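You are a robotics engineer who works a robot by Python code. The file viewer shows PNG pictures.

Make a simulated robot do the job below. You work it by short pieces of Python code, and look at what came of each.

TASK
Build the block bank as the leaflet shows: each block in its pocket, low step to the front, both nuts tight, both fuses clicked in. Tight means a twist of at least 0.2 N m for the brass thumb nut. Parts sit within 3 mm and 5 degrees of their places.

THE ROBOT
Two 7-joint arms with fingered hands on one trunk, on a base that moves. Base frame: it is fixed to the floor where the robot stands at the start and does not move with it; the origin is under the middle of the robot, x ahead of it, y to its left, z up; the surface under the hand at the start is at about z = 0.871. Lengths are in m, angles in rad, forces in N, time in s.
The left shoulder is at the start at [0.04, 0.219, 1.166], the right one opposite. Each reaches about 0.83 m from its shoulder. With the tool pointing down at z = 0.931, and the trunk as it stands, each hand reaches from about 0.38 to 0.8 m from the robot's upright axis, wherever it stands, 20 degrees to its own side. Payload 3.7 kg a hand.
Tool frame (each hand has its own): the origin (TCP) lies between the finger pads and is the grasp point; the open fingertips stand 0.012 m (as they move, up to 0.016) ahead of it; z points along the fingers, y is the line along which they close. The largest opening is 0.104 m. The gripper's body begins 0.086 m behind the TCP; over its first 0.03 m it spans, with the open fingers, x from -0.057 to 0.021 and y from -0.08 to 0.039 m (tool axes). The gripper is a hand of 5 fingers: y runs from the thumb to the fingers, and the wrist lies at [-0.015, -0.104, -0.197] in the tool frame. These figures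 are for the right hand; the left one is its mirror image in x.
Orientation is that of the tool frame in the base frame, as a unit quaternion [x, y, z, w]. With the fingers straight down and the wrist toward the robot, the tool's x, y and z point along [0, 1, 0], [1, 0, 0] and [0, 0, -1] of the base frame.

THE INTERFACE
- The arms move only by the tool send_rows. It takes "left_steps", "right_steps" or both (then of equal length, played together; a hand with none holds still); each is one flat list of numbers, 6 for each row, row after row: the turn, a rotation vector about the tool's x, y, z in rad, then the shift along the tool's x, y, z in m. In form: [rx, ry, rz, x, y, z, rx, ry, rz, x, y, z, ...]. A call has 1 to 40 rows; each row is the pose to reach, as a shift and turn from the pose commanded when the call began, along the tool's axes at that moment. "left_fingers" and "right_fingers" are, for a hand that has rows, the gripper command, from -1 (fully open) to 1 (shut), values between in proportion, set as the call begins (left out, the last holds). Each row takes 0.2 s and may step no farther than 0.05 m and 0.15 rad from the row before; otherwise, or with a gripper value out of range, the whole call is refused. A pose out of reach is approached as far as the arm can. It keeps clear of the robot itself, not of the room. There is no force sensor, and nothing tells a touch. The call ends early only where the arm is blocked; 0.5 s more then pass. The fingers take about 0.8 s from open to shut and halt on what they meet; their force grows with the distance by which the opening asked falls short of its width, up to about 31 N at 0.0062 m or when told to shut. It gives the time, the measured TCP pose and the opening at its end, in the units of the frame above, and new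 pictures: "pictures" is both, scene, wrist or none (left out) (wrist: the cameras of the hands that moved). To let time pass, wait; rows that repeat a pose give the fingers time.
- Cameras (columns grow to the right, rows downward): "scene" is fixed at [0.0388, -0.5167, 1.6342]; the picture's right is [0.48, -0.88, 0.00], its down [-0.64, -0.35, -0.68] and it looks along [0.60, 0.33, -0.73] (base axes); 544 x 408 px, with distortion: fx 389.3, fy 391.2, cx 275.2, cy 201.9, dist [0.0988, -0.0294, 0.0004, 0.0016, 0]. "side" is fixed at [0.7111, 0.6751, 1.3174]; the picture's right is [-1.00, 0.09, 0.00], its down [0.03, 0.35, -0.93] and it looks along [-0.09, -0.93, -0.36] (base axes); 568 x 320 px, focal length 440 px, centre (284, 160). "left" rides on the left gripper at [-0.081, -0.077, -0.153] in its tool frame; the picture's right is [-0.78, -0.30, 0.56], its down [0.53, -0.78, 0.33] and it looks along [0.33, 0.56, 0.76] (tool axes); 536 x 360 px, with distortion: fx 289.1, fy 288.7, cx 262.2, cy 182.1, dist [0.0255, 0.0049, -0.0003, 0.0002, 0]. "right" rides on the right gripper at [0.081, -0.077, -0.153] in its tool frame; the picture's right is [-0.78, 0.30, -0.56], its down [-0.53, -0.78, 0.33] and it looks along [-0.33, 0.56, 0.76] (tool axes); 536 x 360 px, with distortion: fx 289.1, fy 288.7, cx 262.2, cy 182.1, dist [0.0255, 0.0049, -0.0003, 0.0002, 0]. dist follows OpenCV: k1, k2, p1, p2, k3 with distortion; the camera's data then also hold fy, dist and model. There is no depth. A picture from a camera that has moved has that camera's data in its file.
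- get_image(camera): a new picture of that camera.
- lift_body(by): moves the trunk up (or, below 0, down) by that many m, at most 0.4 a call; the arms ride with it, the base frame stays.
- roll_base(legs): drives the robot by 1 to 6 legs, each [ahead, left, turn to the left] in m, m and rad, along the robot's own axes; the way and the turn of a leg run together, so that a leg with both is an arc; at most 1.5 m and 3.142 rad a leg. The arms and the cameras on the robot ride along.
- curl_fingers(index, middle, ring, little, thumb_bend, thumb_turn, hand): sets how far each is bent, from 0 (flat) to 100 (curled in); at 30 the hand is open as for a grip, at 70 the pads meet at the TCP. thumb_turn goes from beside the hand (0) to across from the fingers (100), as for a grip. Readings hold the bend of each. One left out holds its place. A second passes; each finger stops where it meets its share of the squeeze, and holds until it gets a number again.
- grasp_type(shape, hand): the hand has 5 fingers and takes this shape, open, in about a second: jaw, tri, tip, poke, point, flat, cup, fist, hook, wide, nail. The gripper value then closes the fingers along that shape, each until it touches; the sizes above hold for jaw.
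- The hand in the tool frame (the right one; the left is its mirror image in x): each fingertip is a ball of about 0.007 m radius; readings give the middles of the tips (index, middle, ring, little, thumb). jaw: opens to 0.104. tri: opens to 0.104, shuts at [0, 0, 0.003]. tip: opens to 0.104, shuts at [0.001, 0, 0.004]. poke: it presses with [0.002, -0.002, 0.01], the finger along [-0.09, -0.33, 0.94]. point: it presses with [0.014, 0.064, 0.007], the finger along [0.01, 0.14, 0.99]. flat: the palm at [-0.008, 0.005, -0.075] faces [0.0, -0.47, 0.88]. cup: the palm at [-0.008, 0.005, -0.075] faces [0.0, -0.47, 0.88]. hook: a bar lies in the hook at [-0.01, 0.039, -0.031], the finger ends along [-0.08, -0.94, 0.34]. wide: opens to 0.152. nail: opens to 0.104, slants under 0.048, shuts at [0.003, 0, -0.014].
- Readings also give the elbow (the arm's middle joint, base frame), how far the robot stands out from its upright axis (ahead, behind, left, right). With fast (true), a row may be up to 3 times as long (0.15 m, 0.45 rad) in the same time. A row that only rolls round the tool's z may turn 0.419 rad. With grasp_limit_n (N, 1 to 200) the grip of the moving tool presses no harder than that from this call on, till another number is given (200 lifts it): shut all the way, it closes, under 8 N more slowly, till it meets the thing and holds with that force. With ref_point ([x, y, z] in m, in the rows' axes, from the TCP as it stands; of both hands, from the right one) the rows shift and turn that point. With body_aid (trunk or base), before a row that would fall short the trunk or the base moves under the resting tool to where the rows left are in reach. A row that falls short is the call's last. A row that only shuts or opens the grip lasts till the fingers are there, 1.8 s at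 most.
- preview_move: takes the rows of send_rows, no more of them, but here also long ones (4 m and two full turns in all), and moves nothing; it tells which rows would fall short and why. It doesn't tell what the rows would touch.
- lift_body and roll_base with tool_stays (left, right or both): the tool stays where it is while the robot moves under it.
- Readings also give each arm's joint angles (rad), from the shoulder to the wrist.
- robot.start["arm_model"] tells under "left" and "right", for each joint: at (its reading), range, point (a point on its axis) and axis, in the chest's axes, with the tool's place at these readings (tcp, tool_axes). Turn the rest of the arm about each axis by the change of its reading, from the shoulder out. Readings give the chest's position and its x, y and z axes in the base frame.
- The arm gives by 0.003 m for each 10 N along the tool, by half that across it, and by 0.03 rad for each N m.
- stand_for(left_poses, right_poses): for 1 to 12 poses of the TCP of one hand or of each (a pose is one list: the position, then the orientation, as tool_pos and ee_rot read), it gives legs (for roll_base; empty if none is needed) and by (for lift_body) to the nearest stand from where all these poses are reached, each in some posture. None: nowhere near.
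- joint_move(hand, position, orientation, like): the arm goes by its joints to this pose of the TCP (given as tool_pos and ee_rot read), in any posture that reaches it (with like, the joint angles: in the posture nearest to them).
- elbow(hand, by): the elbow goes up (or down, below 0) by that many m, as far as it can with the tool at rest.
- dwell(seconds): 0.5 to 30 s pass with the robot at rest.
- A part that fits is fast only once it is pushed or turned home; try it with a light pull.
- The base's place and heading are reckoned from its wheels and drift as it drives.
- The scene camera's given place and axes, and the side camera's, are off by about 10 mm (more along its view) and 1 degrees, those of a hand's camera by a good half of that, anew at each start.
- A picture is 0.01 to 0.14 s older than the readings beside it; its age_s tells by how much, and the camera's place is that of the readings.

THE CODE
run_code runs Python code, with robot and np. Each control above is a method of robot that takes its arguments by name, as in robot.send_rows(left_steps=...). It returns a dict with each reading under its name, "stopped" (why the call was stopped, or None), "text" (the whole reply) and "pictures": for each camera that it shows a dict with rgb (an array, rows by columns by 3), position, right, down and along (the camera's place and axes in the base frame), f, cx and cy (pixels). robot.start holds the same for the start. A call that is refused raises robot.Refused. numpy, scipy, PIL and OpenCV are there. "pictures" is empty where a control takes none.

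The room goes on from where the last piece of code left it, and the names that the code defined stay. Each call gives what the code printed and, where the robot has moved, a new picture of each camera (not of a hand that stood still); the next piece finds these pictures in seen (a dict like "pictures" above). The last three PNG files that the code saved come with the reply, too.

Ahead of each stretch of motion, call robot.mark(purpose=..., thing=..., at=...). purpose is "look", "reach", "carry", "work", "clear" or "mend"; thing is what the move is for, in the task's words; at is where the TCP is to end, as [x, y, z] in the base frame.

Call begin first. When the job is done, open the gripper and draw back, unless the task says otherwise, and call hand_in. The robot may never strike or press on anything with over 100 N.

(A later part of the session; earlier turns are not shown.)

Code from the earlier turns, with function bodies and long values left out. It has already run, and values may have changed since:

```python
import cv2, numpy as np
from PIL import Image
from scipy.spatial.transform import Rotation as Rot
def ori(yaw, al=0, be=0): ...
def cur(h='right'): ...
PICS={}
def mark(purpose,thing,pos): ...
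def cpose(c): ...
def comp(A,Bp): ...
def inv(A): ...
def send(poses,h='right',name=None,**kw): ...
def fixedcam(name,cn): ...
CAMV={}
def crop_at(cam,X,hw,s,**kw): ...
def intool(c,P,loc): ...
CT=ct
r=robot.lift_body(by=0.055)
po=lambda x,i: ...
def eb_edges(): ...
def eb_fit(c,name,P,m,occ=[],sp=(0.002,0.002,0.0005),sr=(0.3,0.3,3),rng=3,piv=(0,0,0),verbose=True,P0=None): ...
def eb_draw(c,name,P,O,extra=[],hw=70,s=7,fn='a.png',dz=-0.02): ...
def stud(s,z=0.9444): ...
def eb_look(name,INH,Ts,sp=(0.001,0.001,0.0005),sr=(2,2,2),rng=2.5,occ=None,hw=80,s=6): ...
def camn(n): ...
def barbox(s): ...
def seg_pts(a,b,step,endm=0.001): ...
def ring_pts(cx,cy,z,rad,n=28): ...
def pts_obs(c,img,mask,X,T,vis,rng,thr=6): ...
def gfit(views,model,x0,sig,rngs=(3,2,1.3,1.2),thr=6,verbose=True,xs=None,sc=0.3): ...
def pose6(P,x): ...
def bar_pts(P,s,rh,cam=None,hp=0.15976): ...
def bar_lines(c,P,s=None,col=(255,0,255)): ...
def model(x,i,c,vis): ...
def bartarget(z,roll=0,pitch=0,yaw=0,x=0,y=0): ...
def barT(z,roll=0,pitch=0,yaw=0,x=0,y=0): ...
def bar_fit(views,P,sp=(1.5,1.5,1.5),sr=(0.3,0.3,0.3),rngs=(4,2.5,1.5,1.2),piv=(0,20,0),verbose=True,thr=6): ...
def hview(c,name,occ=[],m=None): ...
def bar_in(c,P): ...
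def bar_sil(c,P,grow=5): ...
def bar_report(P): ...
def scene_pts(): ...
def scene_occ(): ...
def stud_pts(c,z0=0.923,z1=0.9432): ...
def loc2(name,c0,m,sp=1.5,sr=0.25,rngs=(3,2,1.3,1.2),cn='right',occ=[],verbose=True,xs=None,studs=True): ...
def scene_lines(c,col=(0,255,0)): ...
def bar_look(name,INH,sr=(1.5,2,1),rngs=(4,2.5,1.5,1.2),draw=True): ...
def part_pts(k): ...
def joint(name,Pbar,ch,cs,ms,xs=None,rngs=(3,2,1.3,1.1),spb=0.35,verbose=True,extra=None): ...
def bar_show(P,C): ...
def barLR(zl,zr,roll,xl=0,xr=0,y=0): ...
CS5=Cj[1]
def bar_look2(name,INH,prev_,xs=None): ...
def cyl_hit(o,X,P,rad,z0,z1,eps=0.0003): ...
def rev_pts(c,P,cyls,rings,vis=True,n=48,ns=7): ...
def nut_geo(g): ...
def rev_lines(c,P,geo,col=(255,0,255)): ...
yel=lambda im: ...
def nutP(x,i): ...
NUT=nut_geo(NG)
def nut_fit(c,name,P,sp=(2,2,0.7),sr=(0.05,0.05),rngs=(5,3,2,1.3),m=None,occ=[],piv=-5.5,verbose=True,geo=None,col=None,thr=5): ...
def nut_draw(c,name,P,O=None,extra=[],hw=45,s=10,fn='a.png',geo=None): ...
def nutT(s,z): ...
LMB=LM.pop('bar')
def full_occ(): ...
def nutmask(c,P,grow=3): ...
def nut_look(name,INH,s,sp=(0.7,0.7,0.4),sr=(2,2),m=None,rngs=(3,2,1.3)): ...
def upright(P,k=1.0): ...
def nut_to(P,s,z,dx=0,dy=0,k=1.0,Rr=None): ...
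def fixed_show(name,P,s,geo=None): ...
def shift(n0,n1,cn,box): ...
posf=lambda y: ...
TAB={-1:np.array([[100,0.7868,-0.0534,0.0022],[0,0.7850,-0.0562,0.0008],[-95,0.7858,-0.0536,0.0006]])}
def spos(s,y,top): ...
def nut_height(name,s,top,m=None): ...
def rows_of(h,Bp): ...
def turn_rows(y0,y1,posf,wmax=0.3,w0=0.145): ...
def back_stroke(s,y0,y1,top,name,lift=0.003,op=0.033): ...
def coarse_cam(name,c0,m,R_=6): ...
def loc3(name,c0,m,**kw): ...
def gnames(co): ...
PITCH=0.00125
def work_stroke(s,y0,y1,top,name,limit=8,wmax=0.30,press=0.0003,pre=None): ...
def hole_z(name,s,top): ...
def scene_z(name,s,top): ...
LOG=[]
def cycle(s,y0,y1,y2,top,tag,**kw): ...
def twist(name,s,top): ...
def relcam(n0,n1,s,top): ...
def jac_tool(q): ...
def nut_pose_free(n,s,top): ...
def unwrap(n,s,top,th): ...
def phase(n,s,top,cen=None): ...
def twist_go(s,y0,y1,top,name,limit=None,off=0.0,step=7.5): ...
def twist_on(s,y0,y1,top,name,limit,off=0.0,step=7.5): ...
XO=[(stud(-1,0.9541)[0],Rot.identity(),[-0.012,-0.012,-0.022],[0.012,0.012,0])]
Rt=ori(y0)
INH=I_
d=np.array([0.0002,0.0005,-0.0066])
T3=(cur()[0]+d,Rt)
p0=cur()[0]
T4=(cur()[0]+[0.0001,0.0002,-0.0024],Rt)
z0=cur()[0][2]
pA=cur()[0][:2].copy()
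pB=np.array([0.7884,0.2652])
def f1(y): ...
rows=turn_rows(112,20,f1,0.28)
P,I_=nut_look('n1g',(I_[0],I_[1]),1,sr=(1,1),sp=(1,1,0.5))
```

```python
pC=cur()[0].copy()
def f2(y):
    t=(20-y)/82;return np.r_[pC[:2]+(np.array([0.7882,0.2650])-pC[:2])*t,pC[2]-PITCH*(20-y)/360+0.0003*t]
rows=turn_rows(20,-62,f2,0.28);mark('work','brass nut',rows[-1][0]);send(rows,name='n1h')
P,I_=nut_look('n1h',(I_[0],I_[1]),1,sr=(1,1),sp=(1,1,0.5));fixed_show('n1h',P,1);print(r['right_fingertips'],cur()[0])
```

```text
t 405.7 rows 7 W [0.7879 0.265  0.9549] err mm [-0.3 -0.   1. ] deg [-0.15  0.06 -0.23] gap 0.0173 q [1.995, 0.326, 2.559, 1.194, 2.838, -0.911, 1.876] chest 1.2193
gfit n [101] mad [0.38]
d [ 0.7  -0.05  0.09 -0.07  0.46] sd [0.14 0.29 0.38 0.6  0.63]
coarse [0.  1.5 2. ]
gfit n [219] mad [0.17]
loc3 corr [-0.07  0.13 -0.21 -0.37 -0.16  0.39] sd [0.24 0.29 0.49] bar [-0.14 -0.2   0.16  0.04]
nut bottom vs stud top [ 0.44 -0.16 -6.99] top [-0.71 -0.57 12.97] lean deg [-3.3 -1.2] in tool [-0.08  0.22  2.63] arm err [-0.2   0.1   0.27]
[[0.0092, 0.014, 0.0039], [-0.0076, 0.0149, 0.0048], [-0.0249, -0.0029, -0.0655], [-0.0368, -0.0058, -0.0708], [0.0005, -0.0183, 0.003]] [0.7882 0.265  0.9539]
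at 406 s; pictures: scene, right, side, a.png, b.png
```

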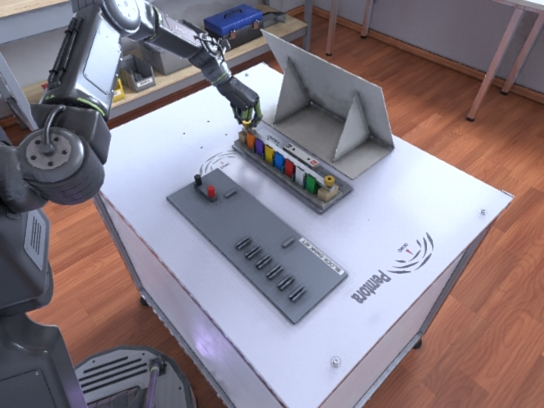

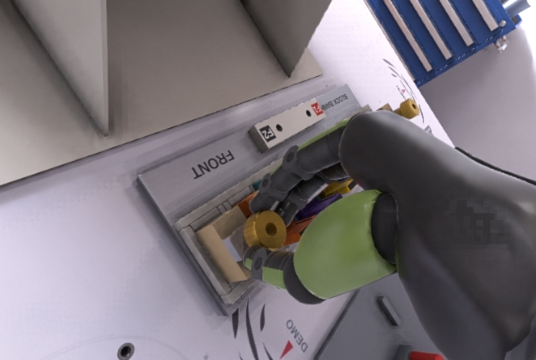

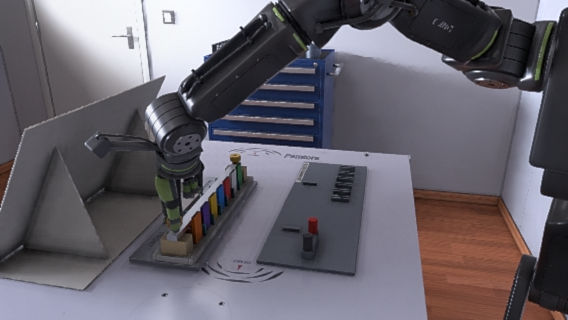

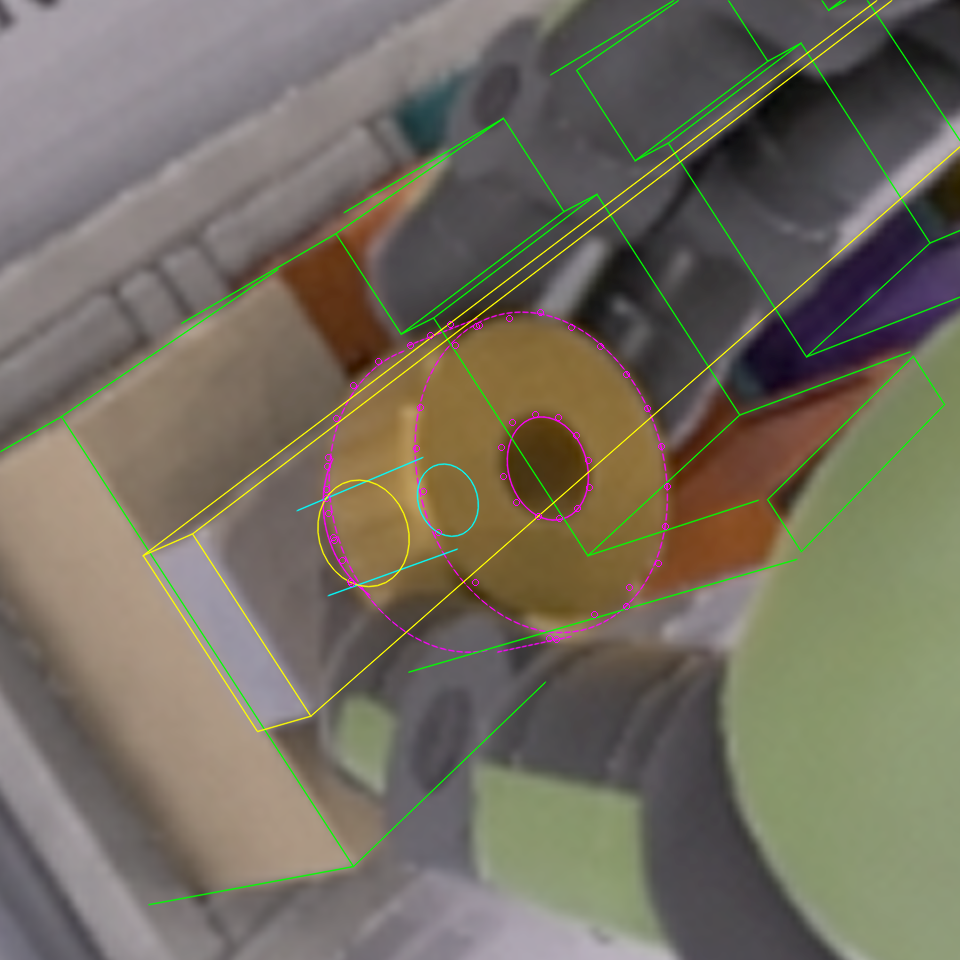

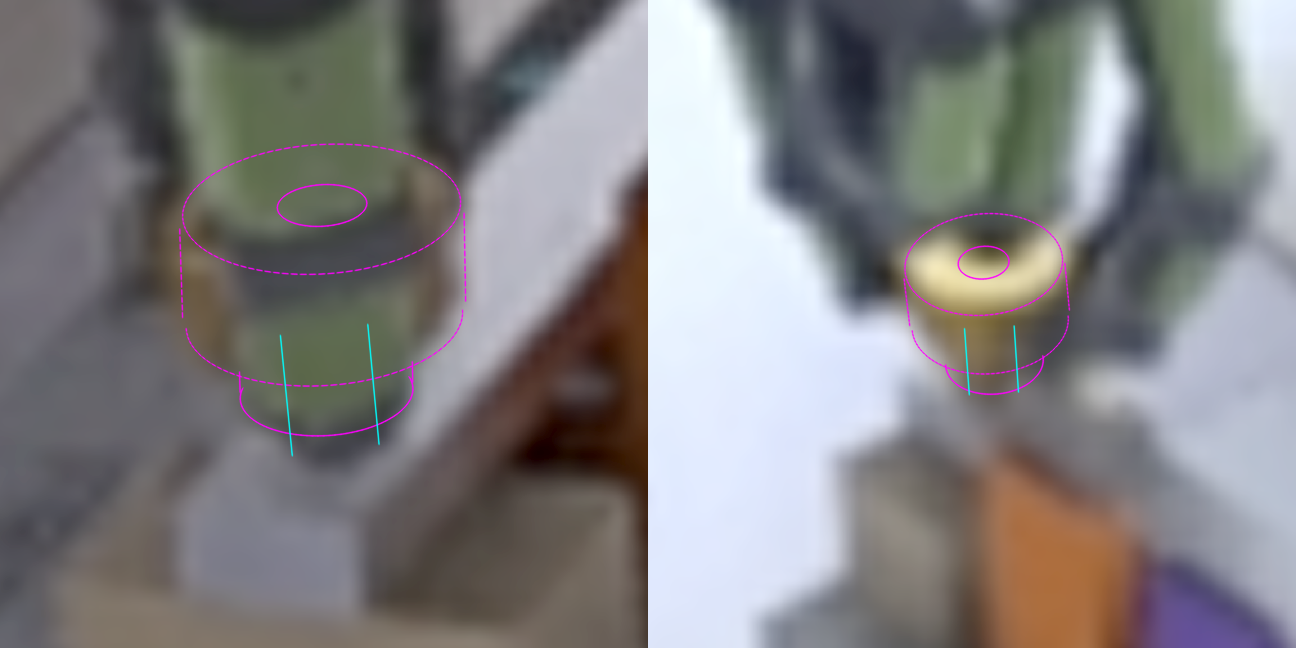

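```python
TAB[1]=np.array([[112,0.7884,0.2653,0.0],[20,0.7886,0.2650,0.001],[-62,0.7884,0.2650,0.0002]])
XO.append((stud(1,0.9560)[0],Rot.identity(),[-0.012,-0.012,-0.022],[0.012,0.012,0]))
top=0.9444+0.0133
back_stroke(1,-62,112,top,'L1b',lift=0.0045,op=0.031);t2=nut_height('L1b',1,top);hz=hole_z('L1b',1,t2);LOG.append(('L1',round((t2-0.9444)*1000,2),hz,scene_z('L1b',1,t2)));print(LOG[-1],phase('L1b',1,t2))
```

```text
t 409.1 rows 11 W [0.7872 0.2654 0.9575] err mm [-1.2  0.1  1.6] deg [-0.22  0.29  0.14] gap 0.0293 q [1.826, 0.682, 2.251, 0.852, 1.351, 1.508, 0.906] chest 1.22
coarse [ 0.75  0.75 -2.  ]
gfit n [444] mad [0.21]
loc3 corr [ 0.35  0.58 -1.22  0.07 -0.15  0.25] sd [0.16 0.14 0.33] bar [ 0.47 -0.    0.39 -0.03]
gfit n [105] mad [0.3]
d [-0.14  0.08  0.42 -0.14  0.22] sd [0.1  0.21 0.32 0.28 0.28]
nut top above stud top [-0.12  0.09 13.72] in tool [ 0.08 -0.54  2.86] arm err [-0.25  0.61 -0.42]
('L1', np.float64(13.72), (np.float64(13.91), -0.22), np.float64(14.06)) (12.3, 1.82)
at 409 s; pictures: scene, right, side, a.png, b.png
```

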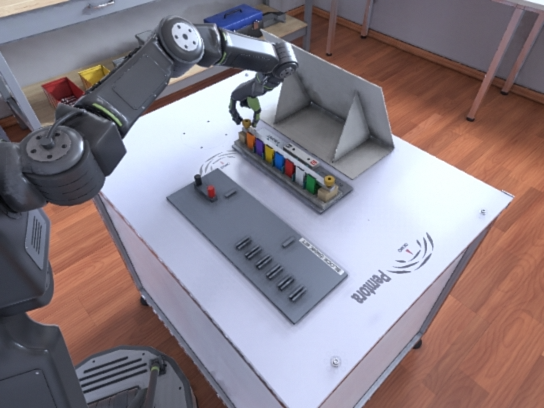

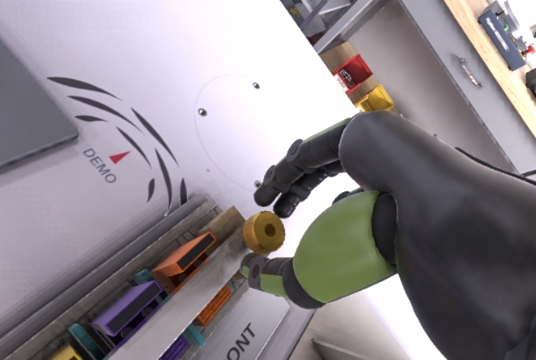

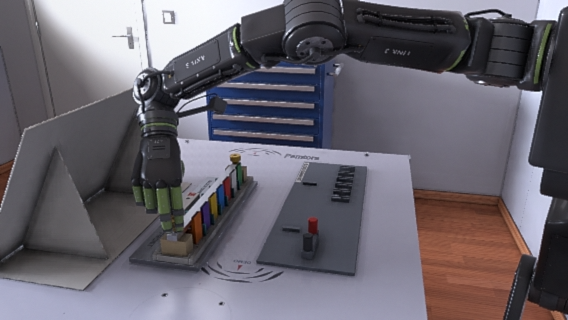

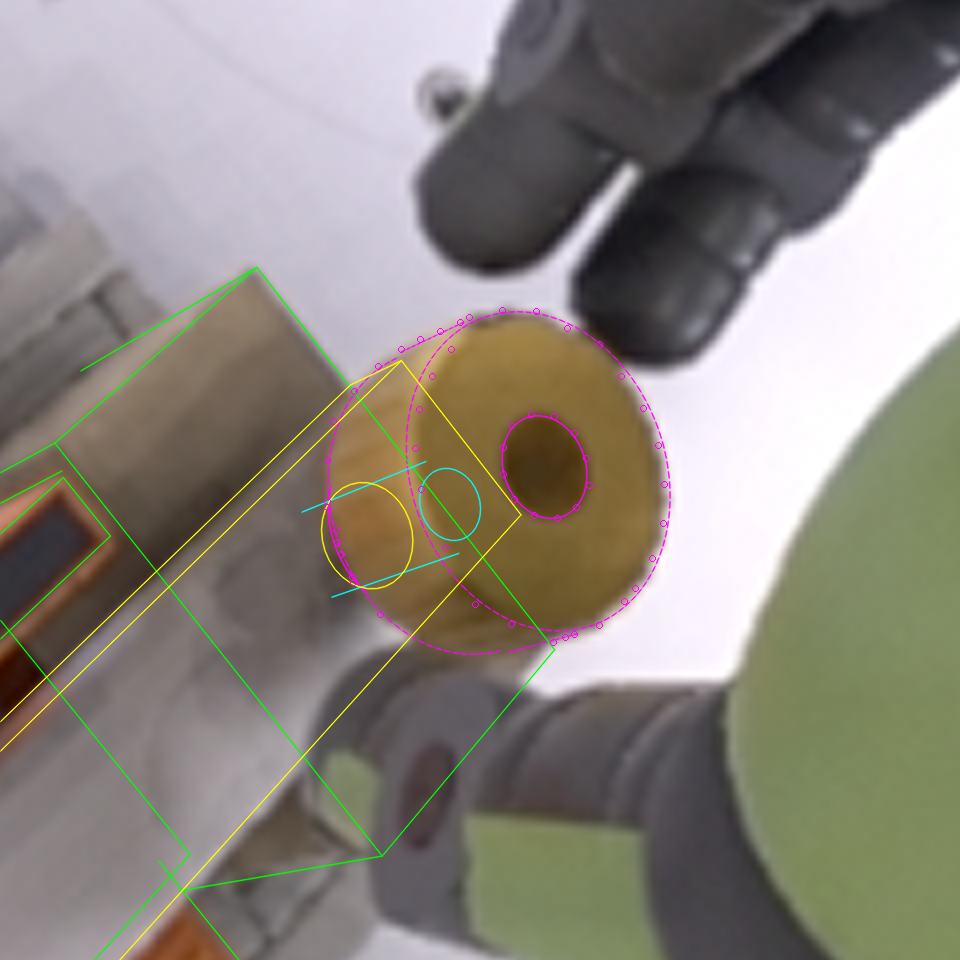

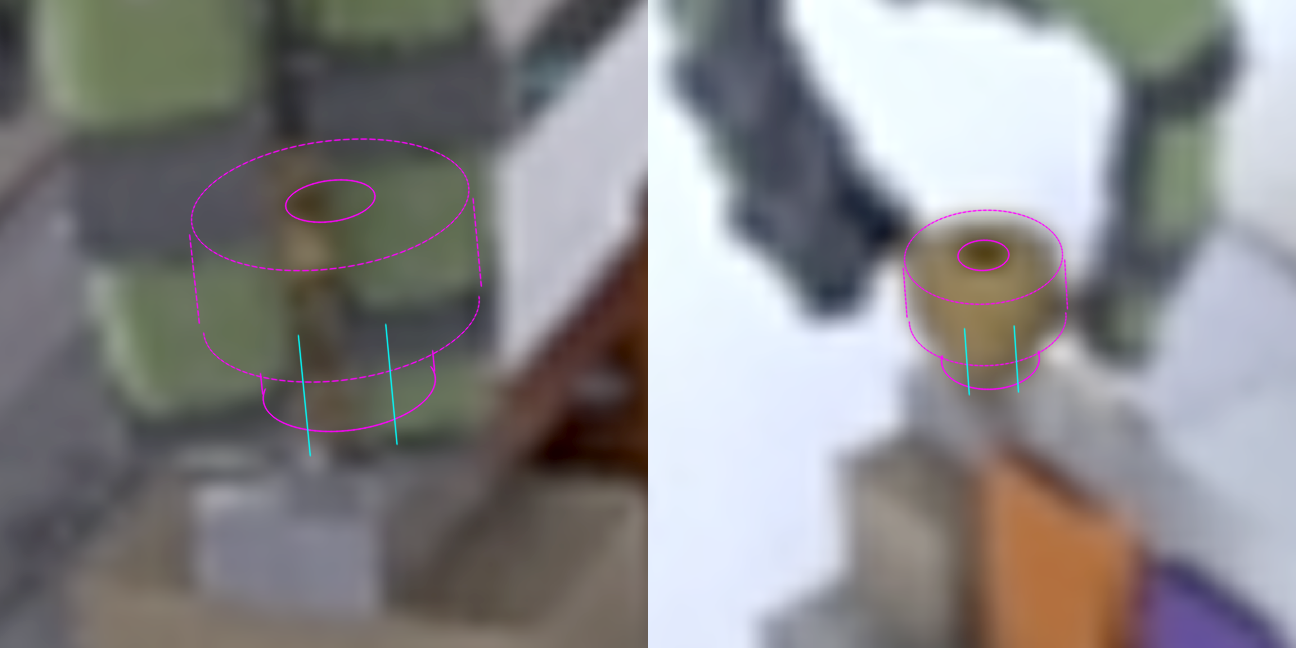

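```python
top=0.9444+0.0138
for tag in('L2','L3','L4'):
    top=cycle(1,112,-62,112,top,tag);print('phase',phase(tag+'b',1,top))
```

```text
t 412.8 rows 13 W [0.7888 0.2645 0.9559] err mm [ 0.4 -0.5  0.6] deg [ 0.    0.   -0.12] gap 0.0172 q [1.997, 0.326, 2.559, 1.197, 2.834, -0.908, 1.878] chest 1.2208
   held in tool [-0.1   0.28  3.57] [[0.009, 0.0143, 0.0042], [-0.009, 0.0144, 0.0029], [0.0, -0.0189, 0.0034]]
t 416.3 rows 11 W [0.7883 0.2631 0.9563] err mm [-0.1 -2.2  0.5] deg [-0.08  0.22  0.25] gap 0.0309 q [1.834, 0.7, 2.288, 0.845, 1.314, 1.487, 0.906] chest 1.2228
coarse [0. 0. 2.]
gfit n [437] mad [0.2]
loc3 corr [ 0.9   0.34 -0.79  0.06 -0.09  0.23] sd [0.16 0.14 0.33] bar [ 0.49 -0.    0.42 -0.06]
gfit n [103] mad [0.28]
d [ 0.03 -0.03 -0.16  0.03  0.16] sd [0.1  0.21 0.31 0.28 0.28]
nut top above stud top [ 0.04 -0.03 13.04] in tool [0.46 0.99 3.32] arm err [ 0.84 -0.76 -0.54]
==> ('L2', np.float64(13.04), (np.float64(13.2), 0.13), np.float64(12.9))
phase (0.99, 1.58)
t 420.3 rows 13 W [0.7868 0.2664 0.9551] err mm [-1.6  1.4  0.5] deg [-0.15  0.06 -0.12] gap 0.0205 q [1.993, 0.323, 2.555, 1.196, 2.843, -0.909, 1.876] chest 1.2203
   held in tool [0.6  1.22 3.51] [[0.0091, 0.0159, 0.0041], [-0.0093, 0.0159, 0.003], [-0.0001, -0.0178, 0.0019]]
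t 424.4 rows 11 W [0.7873 0.266  0.9552] err mm [-1.1  0.7  0.1] deg [-0.11  0.32 -0.09] gap 0.0318 q [1.813, 0.681, 2.246, 0.846, 1.368, 1.511, 0.909] chest 1.2211
coarse [-0.75 -0.75  2.  ]
gfit n [428] mad [0.22]
loc3 corr [ 0.32 -0.24 -0.17  0.2  -0.13  0.04] sd [0.16 0.14 0.33] bar [ 0.46 -0.    0.36 -0.03]
gfit n [102] mad [0.28]
d [-0.13 -0.   -0.33  0.03  0.15] sd [0.1  0.21 0.32 0.28 0.28]
nut top above stud top [-0.12 -0.01 12.18] in tool [-0.06 -0.16  3.9 ] arm err [-0.23  0.12 -0.13]
==> ('L3', np.float64(12.18), (np.float64(12.3), -0.18), np.float64(11.89))
phase (8.73, 1.38)
t 428.4 rows 13 W [0.7884 0.2656 0.9553] err mm [-0.   0.6  1.5] deg [-0.11 -0.04 -0.  ] gap 0.0205 q [1.991, 0.326, 2.559, 1.189, 2.84, -0.911, 1.874] chest 1.2198
   held in tool [-0.41  0.38  3.59] [[0.009, 0.0142, 0.0048], [-0.0084, 0.0151, 0.0034], [-0.0005, -0.0194, 0.0031]]
t 431.8 rows 11 W [0.7888 0.2638 0.9558] err mm [ 0.4 -1.5  1.5] deg [0.07 0.15 0.14] gap 0.0311 q [1.827, 0.691, 2.26, 0.845, 1.342, 1.504, 0.906] chest 1.2192
coarse [0. 0. 0.]
gfit n [442] mad [0.21]
loc3 corr [ 0.87  0.21 -1.29  0.02 -0.09  0.2 ] sd [0.16 0.13 0.33] bar [ 0.51 -0.    0.38 -0.04]
gfit n [106] mad [0.26]
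d [-0.06  0.08  0.19 -0.16  0.19] sd [0.1  0.21 0.31 0.28 0.28]
nut top above stud top [-0.04  0.09 11.94] in tool [0.8  1.02 2.95] arm err [ 1.08 -0.56 -0.56]
==> ('L4', np.float64(11.94), (np.float64(12.09), -0.12), np.float64(11.1))
phase (5.95, 1.68)
at 432 s; pictures: scene, side, a.png, b.png
```

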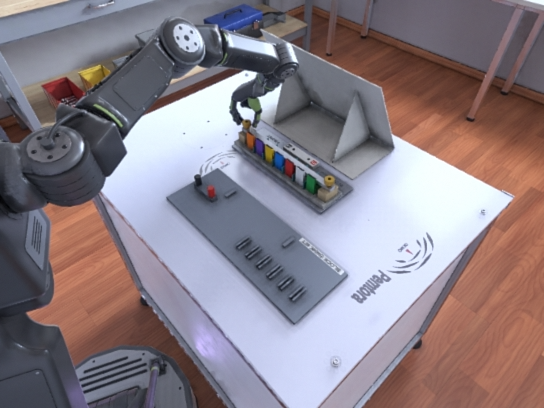

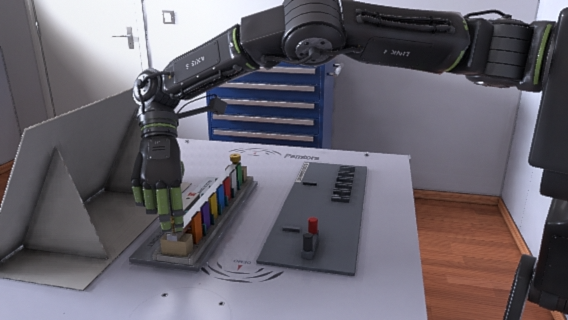

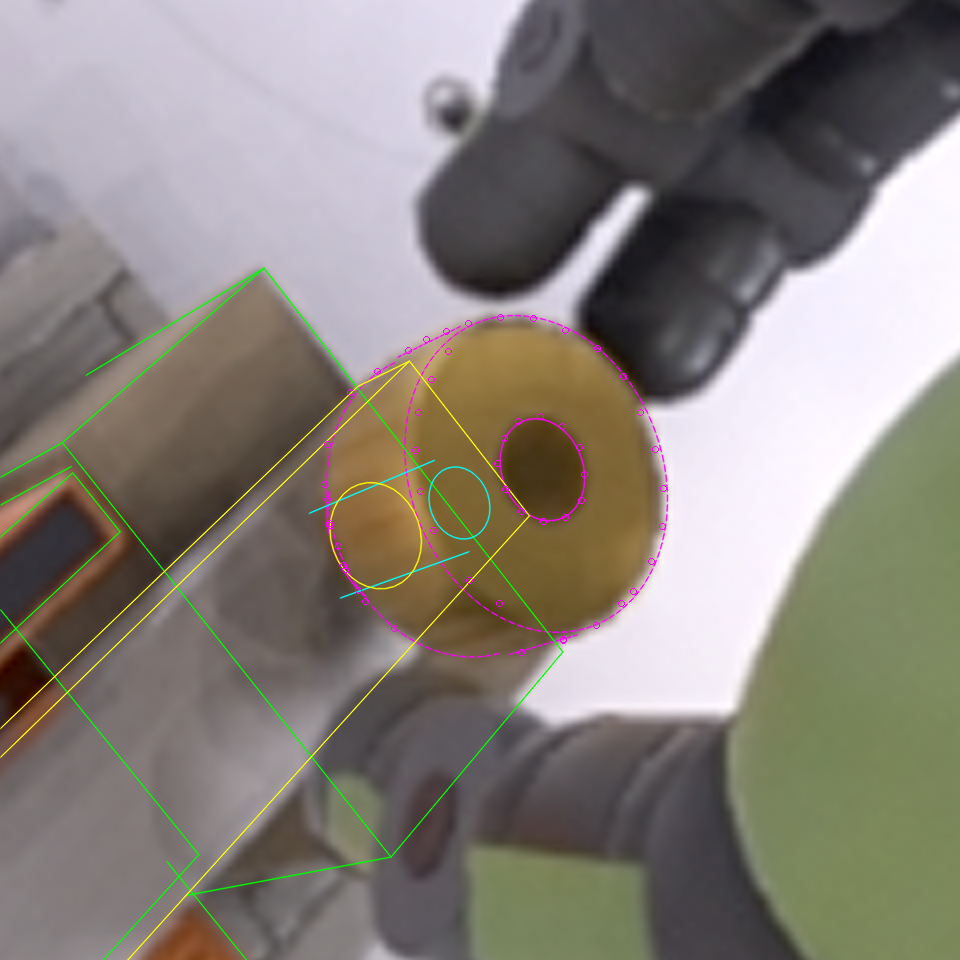

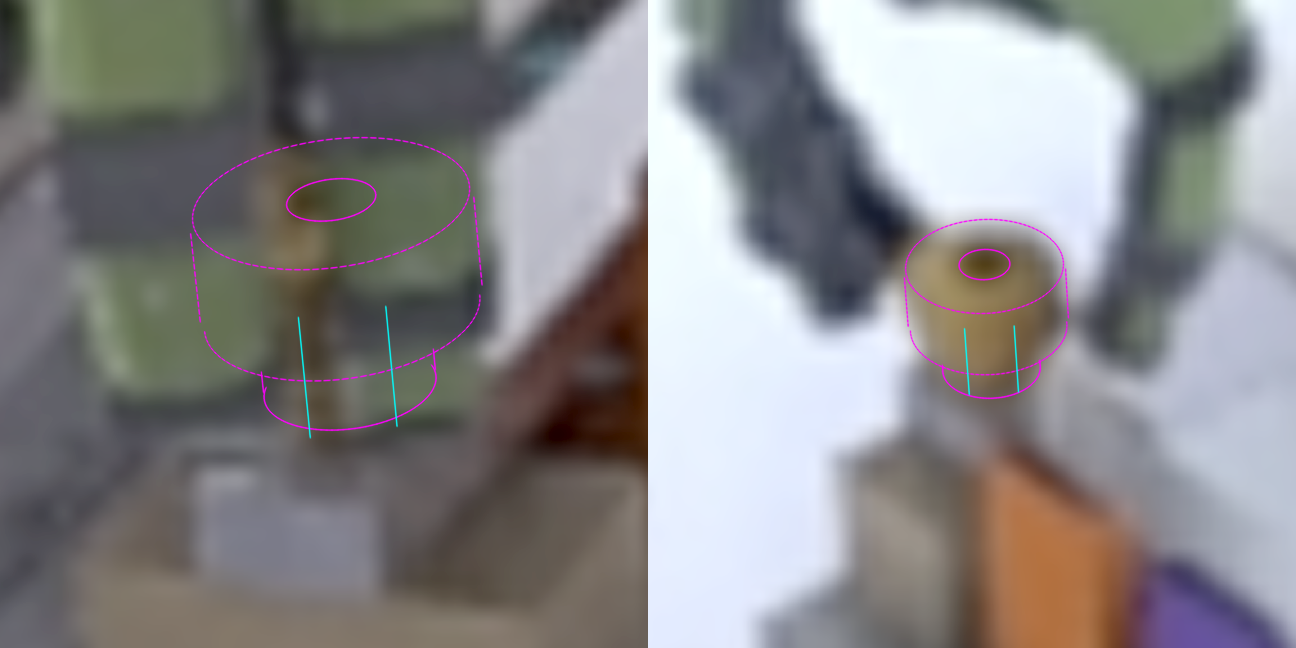

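```python
for tag in('L5','L6','L7'):
    top=cycle(1,112,-62,112,top,tag);print('phase',phase(tag+'b',1,top))
```

```text
t 435.9 rows 13 W [0.7877 0.2635 0.9533] err mm [-0.7 -1.5 -0. ] deg [ 0.15 -0.06 -0.23] gap 0.0183 q [1.991, 0.326, 2.559, 1.194, 2.841, -0.904, 1.878] chest 1.22
   held in tool [0.43 0.58 3.6 ] [[0.009, 0.0151, 0.0043], [-0.0088, 0.0148, 0.0039], [-0.0006, -0.0175, 0.0032]]
t 439.3 rows 11 W [0.789  0.2656 0.9549] err mm [0.6 0.3 1.1] deg [0.03 0.25 0.25] gap 0.0304 q [1.817, 0.691, 2.267, 0.84, 1.346, 1.501, 0.906] chest 1.2201
coarse [0. 0. 0.]
gfit n [440] mad [0.25]
loc3 corr [ 0.76  0.24 -0.92  0.01 -0.2   0.2 ] sd [0.16 0.14 0.33] bar [ 0.52 -0.    0.36 -0.03]
gfit n [101] mad [0.26]
d [-0.19  0.02 -0.04  0.14  0.  ] sd [0.1  0.21 0.32 0.28 0.28]
nut top above stud top [-0.19  0.01 11.19] in tool [1.29 0.14 3.36] arm err [ 1.07  0.39 -0.38]
==> ('L5', np.float64(11.19), (np.float64(11.41), -0.2), np.float64(10.7))
phase (3.22, 1.91)
t 443.9 rows 13 W [0.7892 0.2655 0.9532] err mm [0.8 0.5 0.5] deg [-0.13  0.32  0.23] gap 0.0184 q [1.986, 0.328, 2.56, 1.187, 2.84, -0.909, 1.871] chest 1.2193
   held in tool [0.21 0.85 3.29] [[0.0089, 0.0171, 0.0037], [-0.0091, 0.015, 0.0042], [-0.001, -0.0188, 0.0035]]
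t 448.2 rows 11 W [0.7888 0.2646 0.9548] err mm [ 0.4 -0.7  1.6] deg [-0.11 -0.04 -0.09] gap 0.0303 q [1.82, 0.688, 2.264, 0.85, 1.349, 1.494, 0.901] chest 1.2209
coarse [0. 0. 0.]
gfit n [432] mad [0.19]
loc3 corr [ 0.41 -0.19 -0.64  0.04 -0.15  0.09] sd [0.16 0.13 0.33] bar [ 0.5  -0.    0.42 -0.03]
gfit n [106] mad [0.26]
d [-0.03  0.01  0.12 -0.02  0.14] sd [0.1  0.21 0.32 0.28 0.28]
nut top above stud top [-0.01  0.01 10.73] in tool [0.37 0.76 3.74] arm err [ 0.61 -0.55  0.16]
==> ('L6', np.float64(10.73), (np.float64(10.81), -0.05), np.float64(10.13))
phase (10.2, 1.46)
t 452.2 rows 13 W [0.7852 0.2657 0.9523] err mm [-3.2  0.7  0.1] deg [-0.02  0.36 -0.23] gap 0.0188 q [1.99, 0.328, 2.562, 1.19, 2.843, -0.913, 1.874] chest 1.2195
   held in tool [1.56 1.61 2.84] [[0.0091, 0.0164, 0.0033], [-0.0094, 0.0162, 0.0027], [-0.0008, -0.0173, 0.0028]]
t 455.6 rows 11 W [0.7858 0.2656 0.9514] err mm [-2.6  0.3 -1.3] deg [-0.18  0.18 -0.09] gap 0.0324 q [1.82, 0.677, 2.251, 0.862, 1.361, 1.501, 0.899] chest 1.2191
coarse [-0.75 -0.75  0.  ]
gfit n [428] mad [0.2]
loc3 corr [ 0.17 -0.62 -0.77 -0.02 -0.2   0.16] sd [0.16 0.13 0.35] bar [ 0.58 -0.    0.36 -0.03]
gfit n [102] mad [0.27]
d [-0.13 -0.01 -0.26  0.16  0.05] sd [0.1  0.21 0.31 0.28 0.28]
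nut top above stud top [-0.13 -0.03  9.81] in tool [-1.12  0.07  2.55] arm err [-1.13 -0.49 -1.4 ]
==> ('L7', np.float64(9.81), (np.float64(10.1), -0.08), np.float64(9.87))
phase (5.42, 1.57)
at 456 s; pictures: scene, side, a.png, b.png
```

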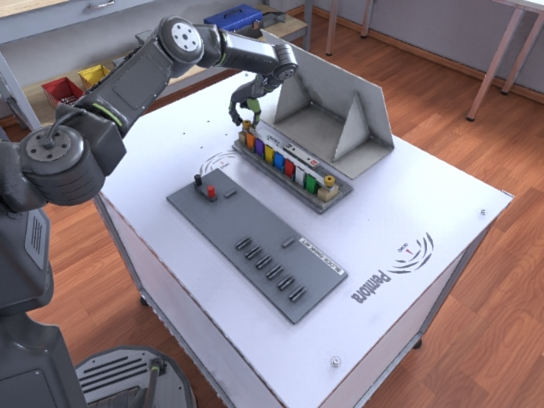

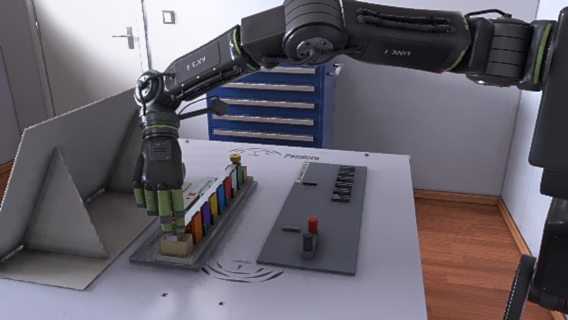

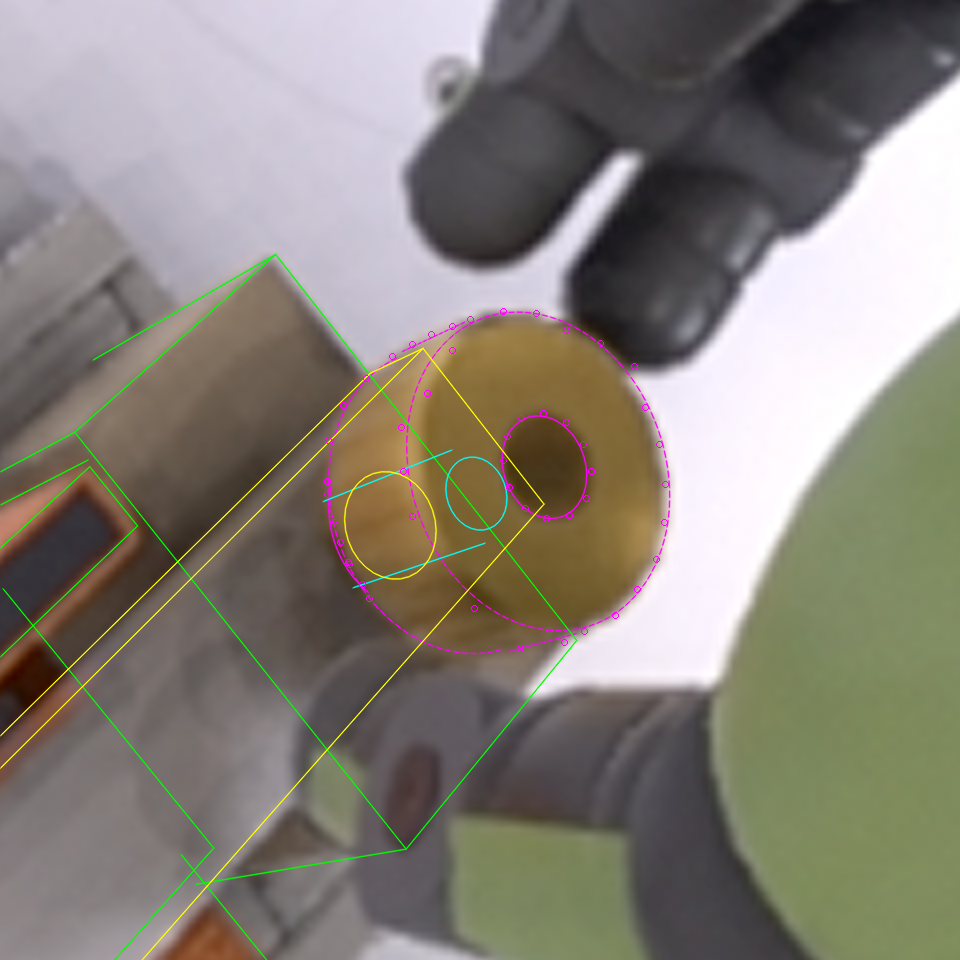

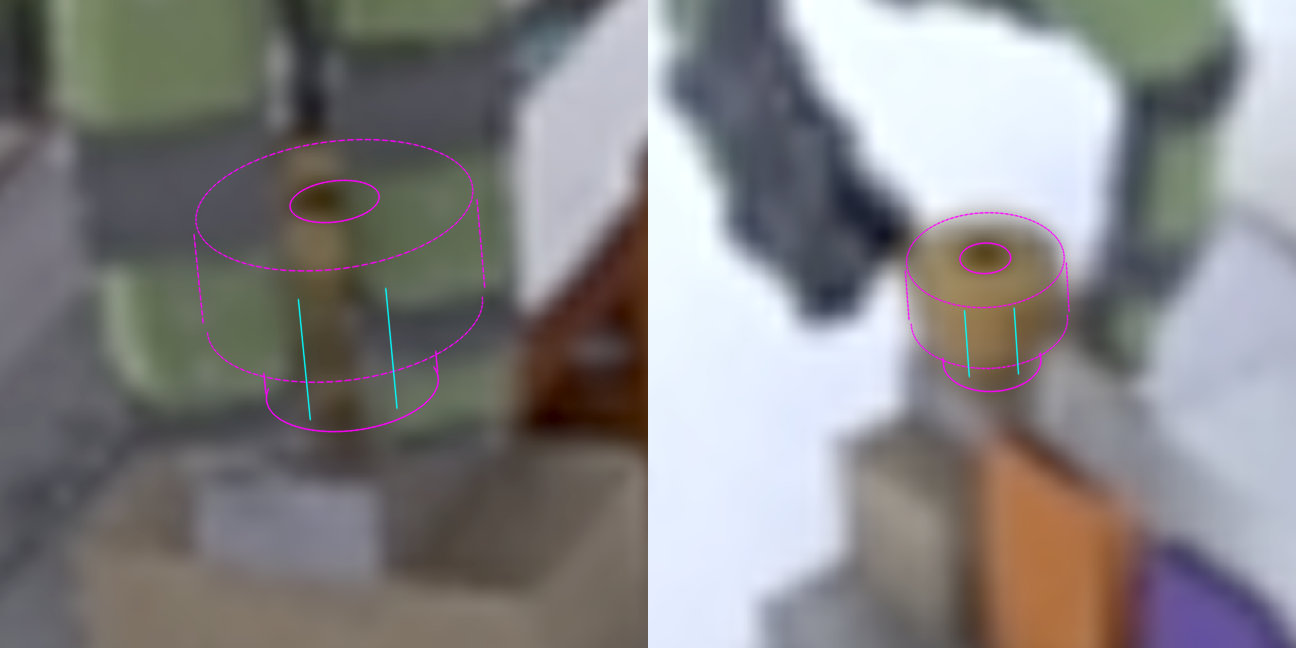

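```python
print(LMB)
ims=[]
for n,tp in (('n1g',0.9444+0.0141),('L7w',0.9544),('L7b',0.9544)):
    cs_=dict(CS5,rgb=PICS[n]['side']['rgb']);P=(stud(1,tp)[0],Rot.identity())
    ims.append(np.vstack([crop_at(cs_,stud(1,0.94)[0],20,12,grid=0,gain=0.7),crop_at(cs_,stud(1,0.94)[0],20,12,grid=0,gain=0.7,lines=rev_lines(cs_,P,NUT)+bar_lines(cs_,LMB,col=(255,255,0)))]))
Image.fromarray(np.hstack(ims)).save('a.png')
ims=[]
for n in ('L7b','n1g'):
    for cn in('side','scene'):
        cs_=dict(CS5,rgb=PICS[n]['side']['rgb']) if cn=='side' else fixedcam(n,'scene');P=(stud(-1,0.95415)[0],Rot.identity())
        ims.append(np.vstack([crop_at(cs_,stud(-1,0.94)[0],15,12,grid=0,gain=0.7),crop_at(cs_,stud(-1,0.94)[0],15,12,grid=0,gain=0.7,lines=rev_lines(cs_,P,NUT)+bar_lines(cs_,LMB,col=(255,255,0)))]))
Image.fromarray(np.hstack(ims)).save('b.png')
```

```text
(array([0.7872, 0.1056, 0.9311]), Rotation.from_matrix(array([[ 1.    ,  0.0078,  0.    ],
                            [-0.0078,  1.    , -0.    ],
                            [-0.    ,  0.    ,  1.    ]])))
at 456 s; pictures: a.png, b.png
```

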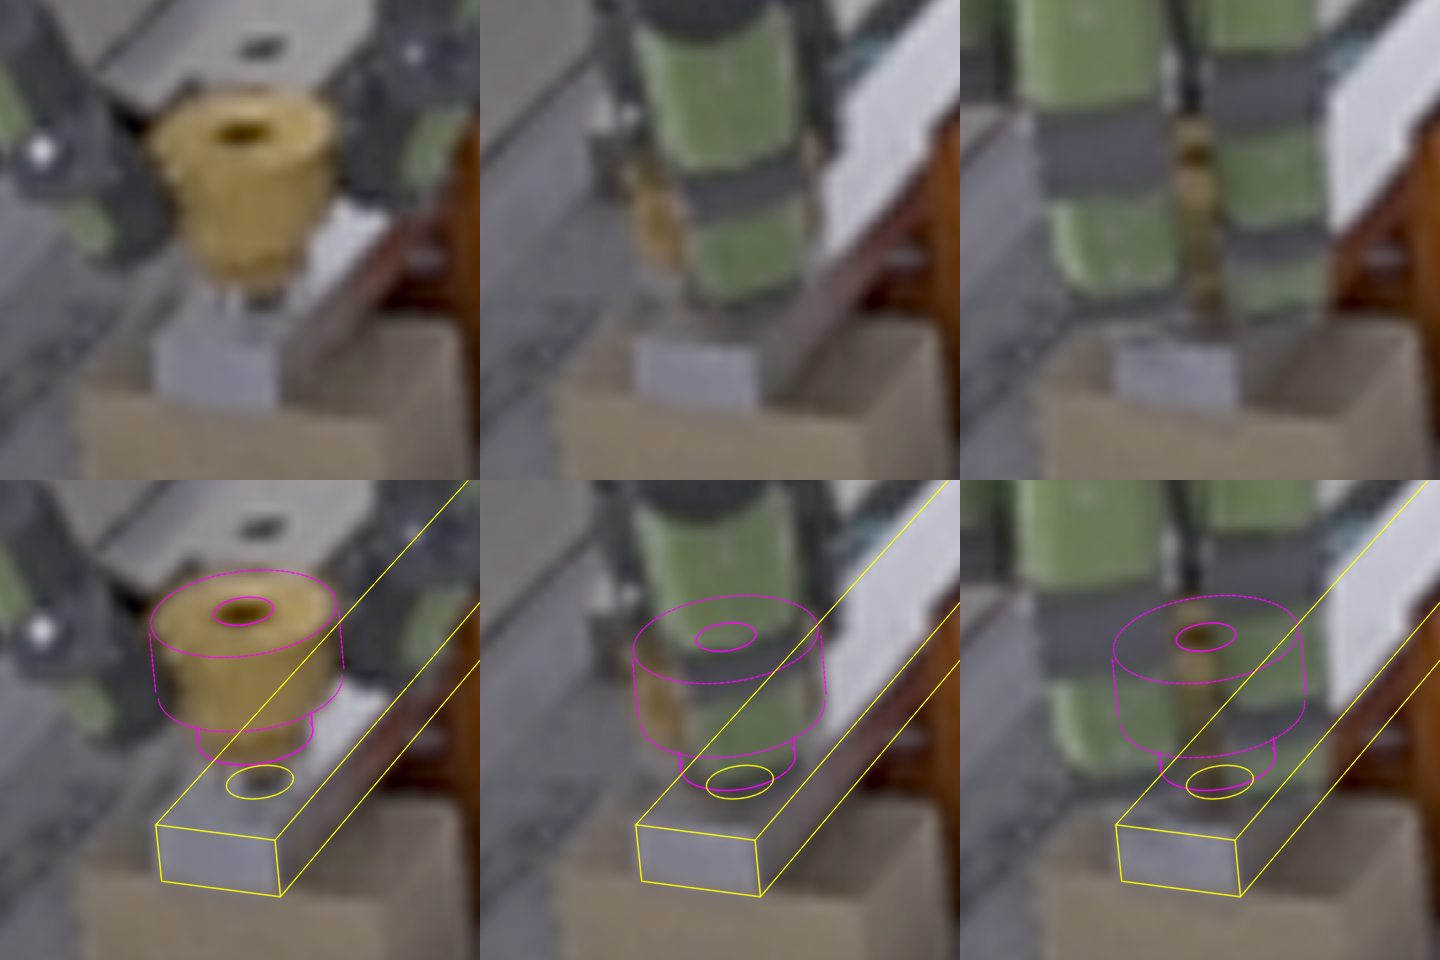

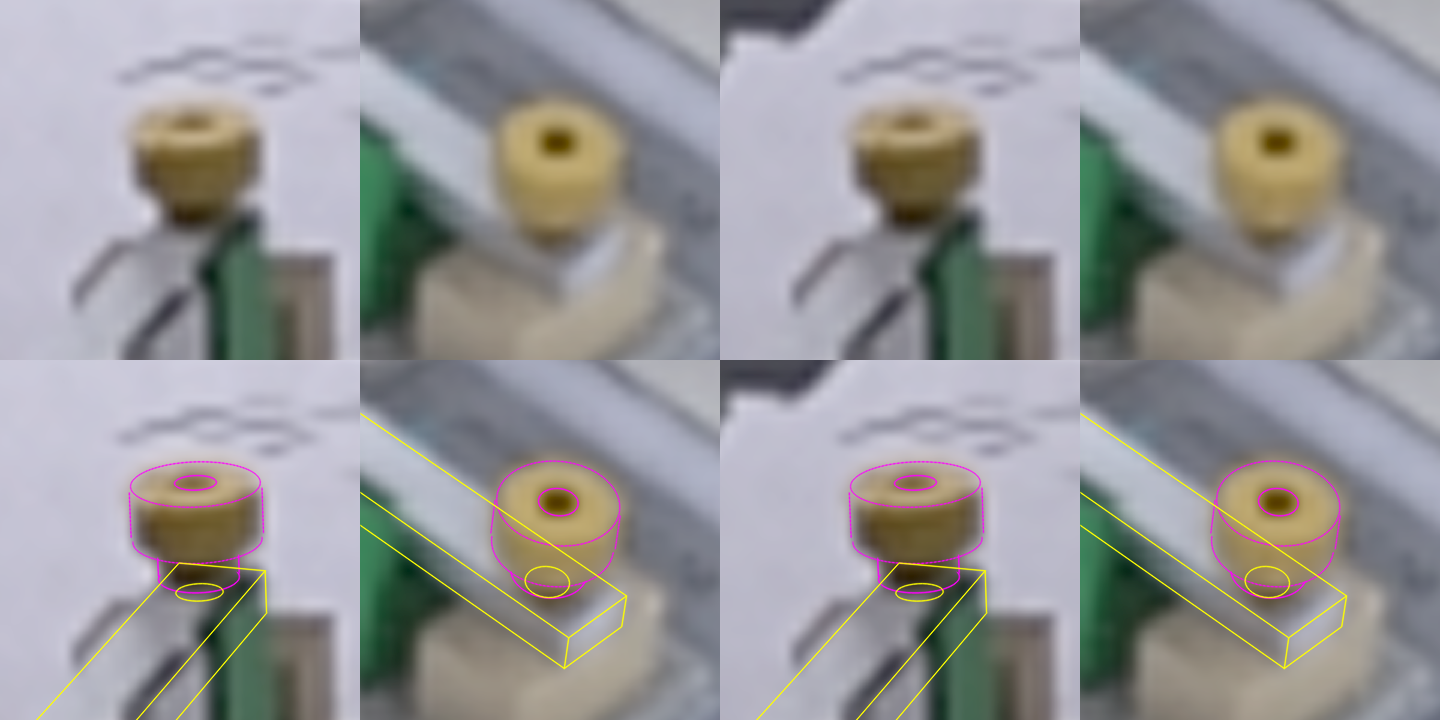

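```python
top=cycle(1,112,-62,112,top,'L8');print('phase',phase('L8b',1,top))
```

```text
t 459.4 rows 13 W [0.7873 0.2657 0.9523] err mm [-1.1  0.7  0.9] deg [ 0.    0.   -0.23] gap 0.0188 q [1.986, 0.323, 2.557, 1.194, 2.847, -0.906, 1.881] chest 1.2195
   held in tool [-0.11  0.65  2.82] [[0.0095, 0.0144, 0.004], [-0.0089, 0.0156, 0.0044], [-0.0002, -0.0194, 0.0031]]
t 462.9 rows 11 W [0.7897 0.2635 0.9526] err mm [ 1.3 -1.8  0.7] deg [-0.36 -0.01  0.02] gap 0.0303 q [1.798, 0.679, 2.236, 0.84, 1.386, 1.515, 0.908] chest 1.2205
coarse [-0.75 -0.75  4.  ]
gfit n [416] mad [0.19]
loc3 corr [ 0.51 -0.12 -0.04 -0.1   0.   -0.08] sd [0.16 0.13 0.33] bar [ 0.23 -0.    0.37 -0.08]
gfit n [104] mad [0.29]
d [-0.1   0.04  0.28 -0.04  0.13] sd [0.1  0.21 0.32 0.28 0.28]
nut top above stud top [-0.08  0.04  9.62] in tool [0.76 1.47 3.71] arm err [ 1.18 -1.02  0.3 ]
==> ('L8', np.float64(9.62), (np.float64(9.76), -0.05), np.float64(9.12))
phase (6.13, 1.93)
at 463 s; pictures: scene, side, a.png, b.png
```

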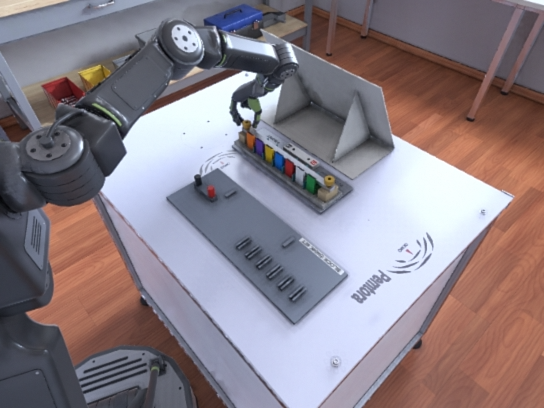

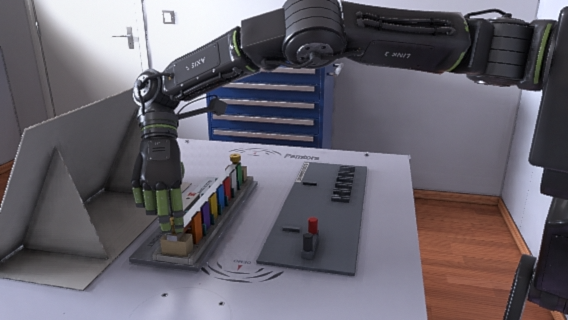

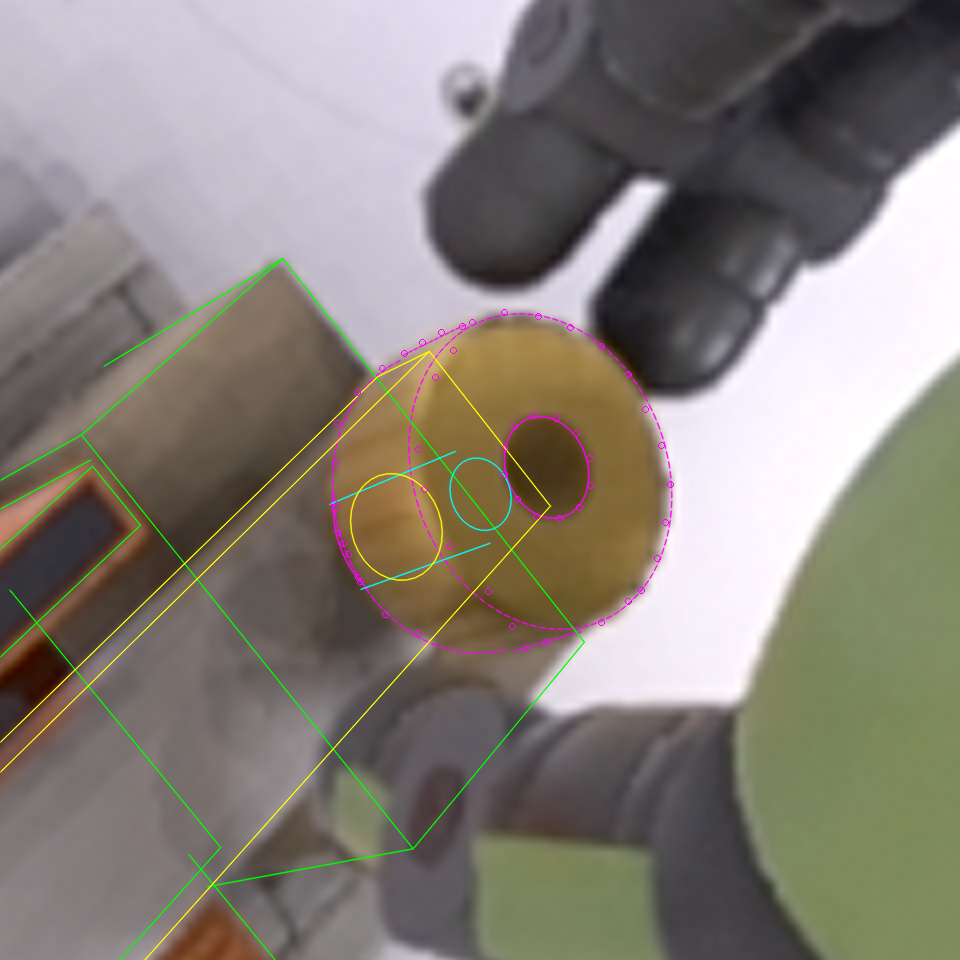

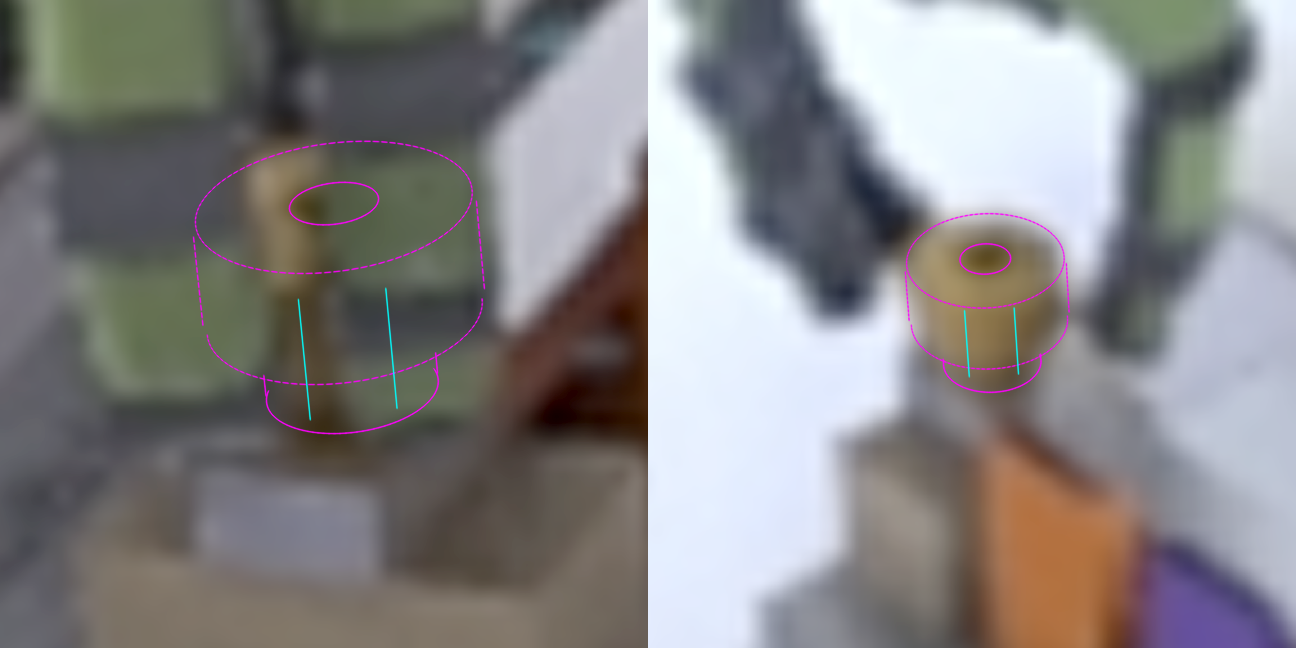

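```python
top=0.9444+0.0096
def part_turn(s,y0,y1,top,name,limit=None,first=False,w=0.15):
    f=lambda y:spos(s,y,top-0.0003);n=int(np.ceil(np.radians(abs(y1-y0))/w));rows=[(f(y),ori(y)) for y in np.linspace(y0,y1,n+1)[1:]]
    mark('work','brass nut',rows[-1][0])
    if limit:send([(spos(s,y0,top) if first else f(y0),ori(y0))]*(1 if first else 2)+rows,fing=1,limit=limit,name=name)
    else:send(rows,name=name)
    CAMV.pop(name,None);c,X=nut_pose_free(name,s,top);print([r['right_fingertips'][i] for i in(0,1,4)],'nut in tool',intool(c,(X,Rot.identity()),[0,0,-0.0055]),'phase',phase(name,s,top),'hz',hole_z(name,s,top))
part_turn(1,112,74.5,top,'L9a',limit=8,first=True)
```

```text
t 465.0 rows 6 W [0.7889 0.2641 0.952 ] err mm [ 0.4 -1.   0.7] deg [-0.23 -0.   -0.13] gap 0.017 q [1.967, 0.515, 2.182, 1.326, 1.641, 1.134, 1.1] chest 1.2205
coarse [ 0.   -0.75  0.  ]
[[0.0093, 0.0175, 0.0047], [-0.0086, 0.0167, 0.0033], [-0.0007, -0.0168, 0.0027]] nut in tool [0.69 1.38 3.62] phase (2.94, 1.63) hz (np.float64(9.56), -0.14)
at 465 s; pictures: scene, right, side
```

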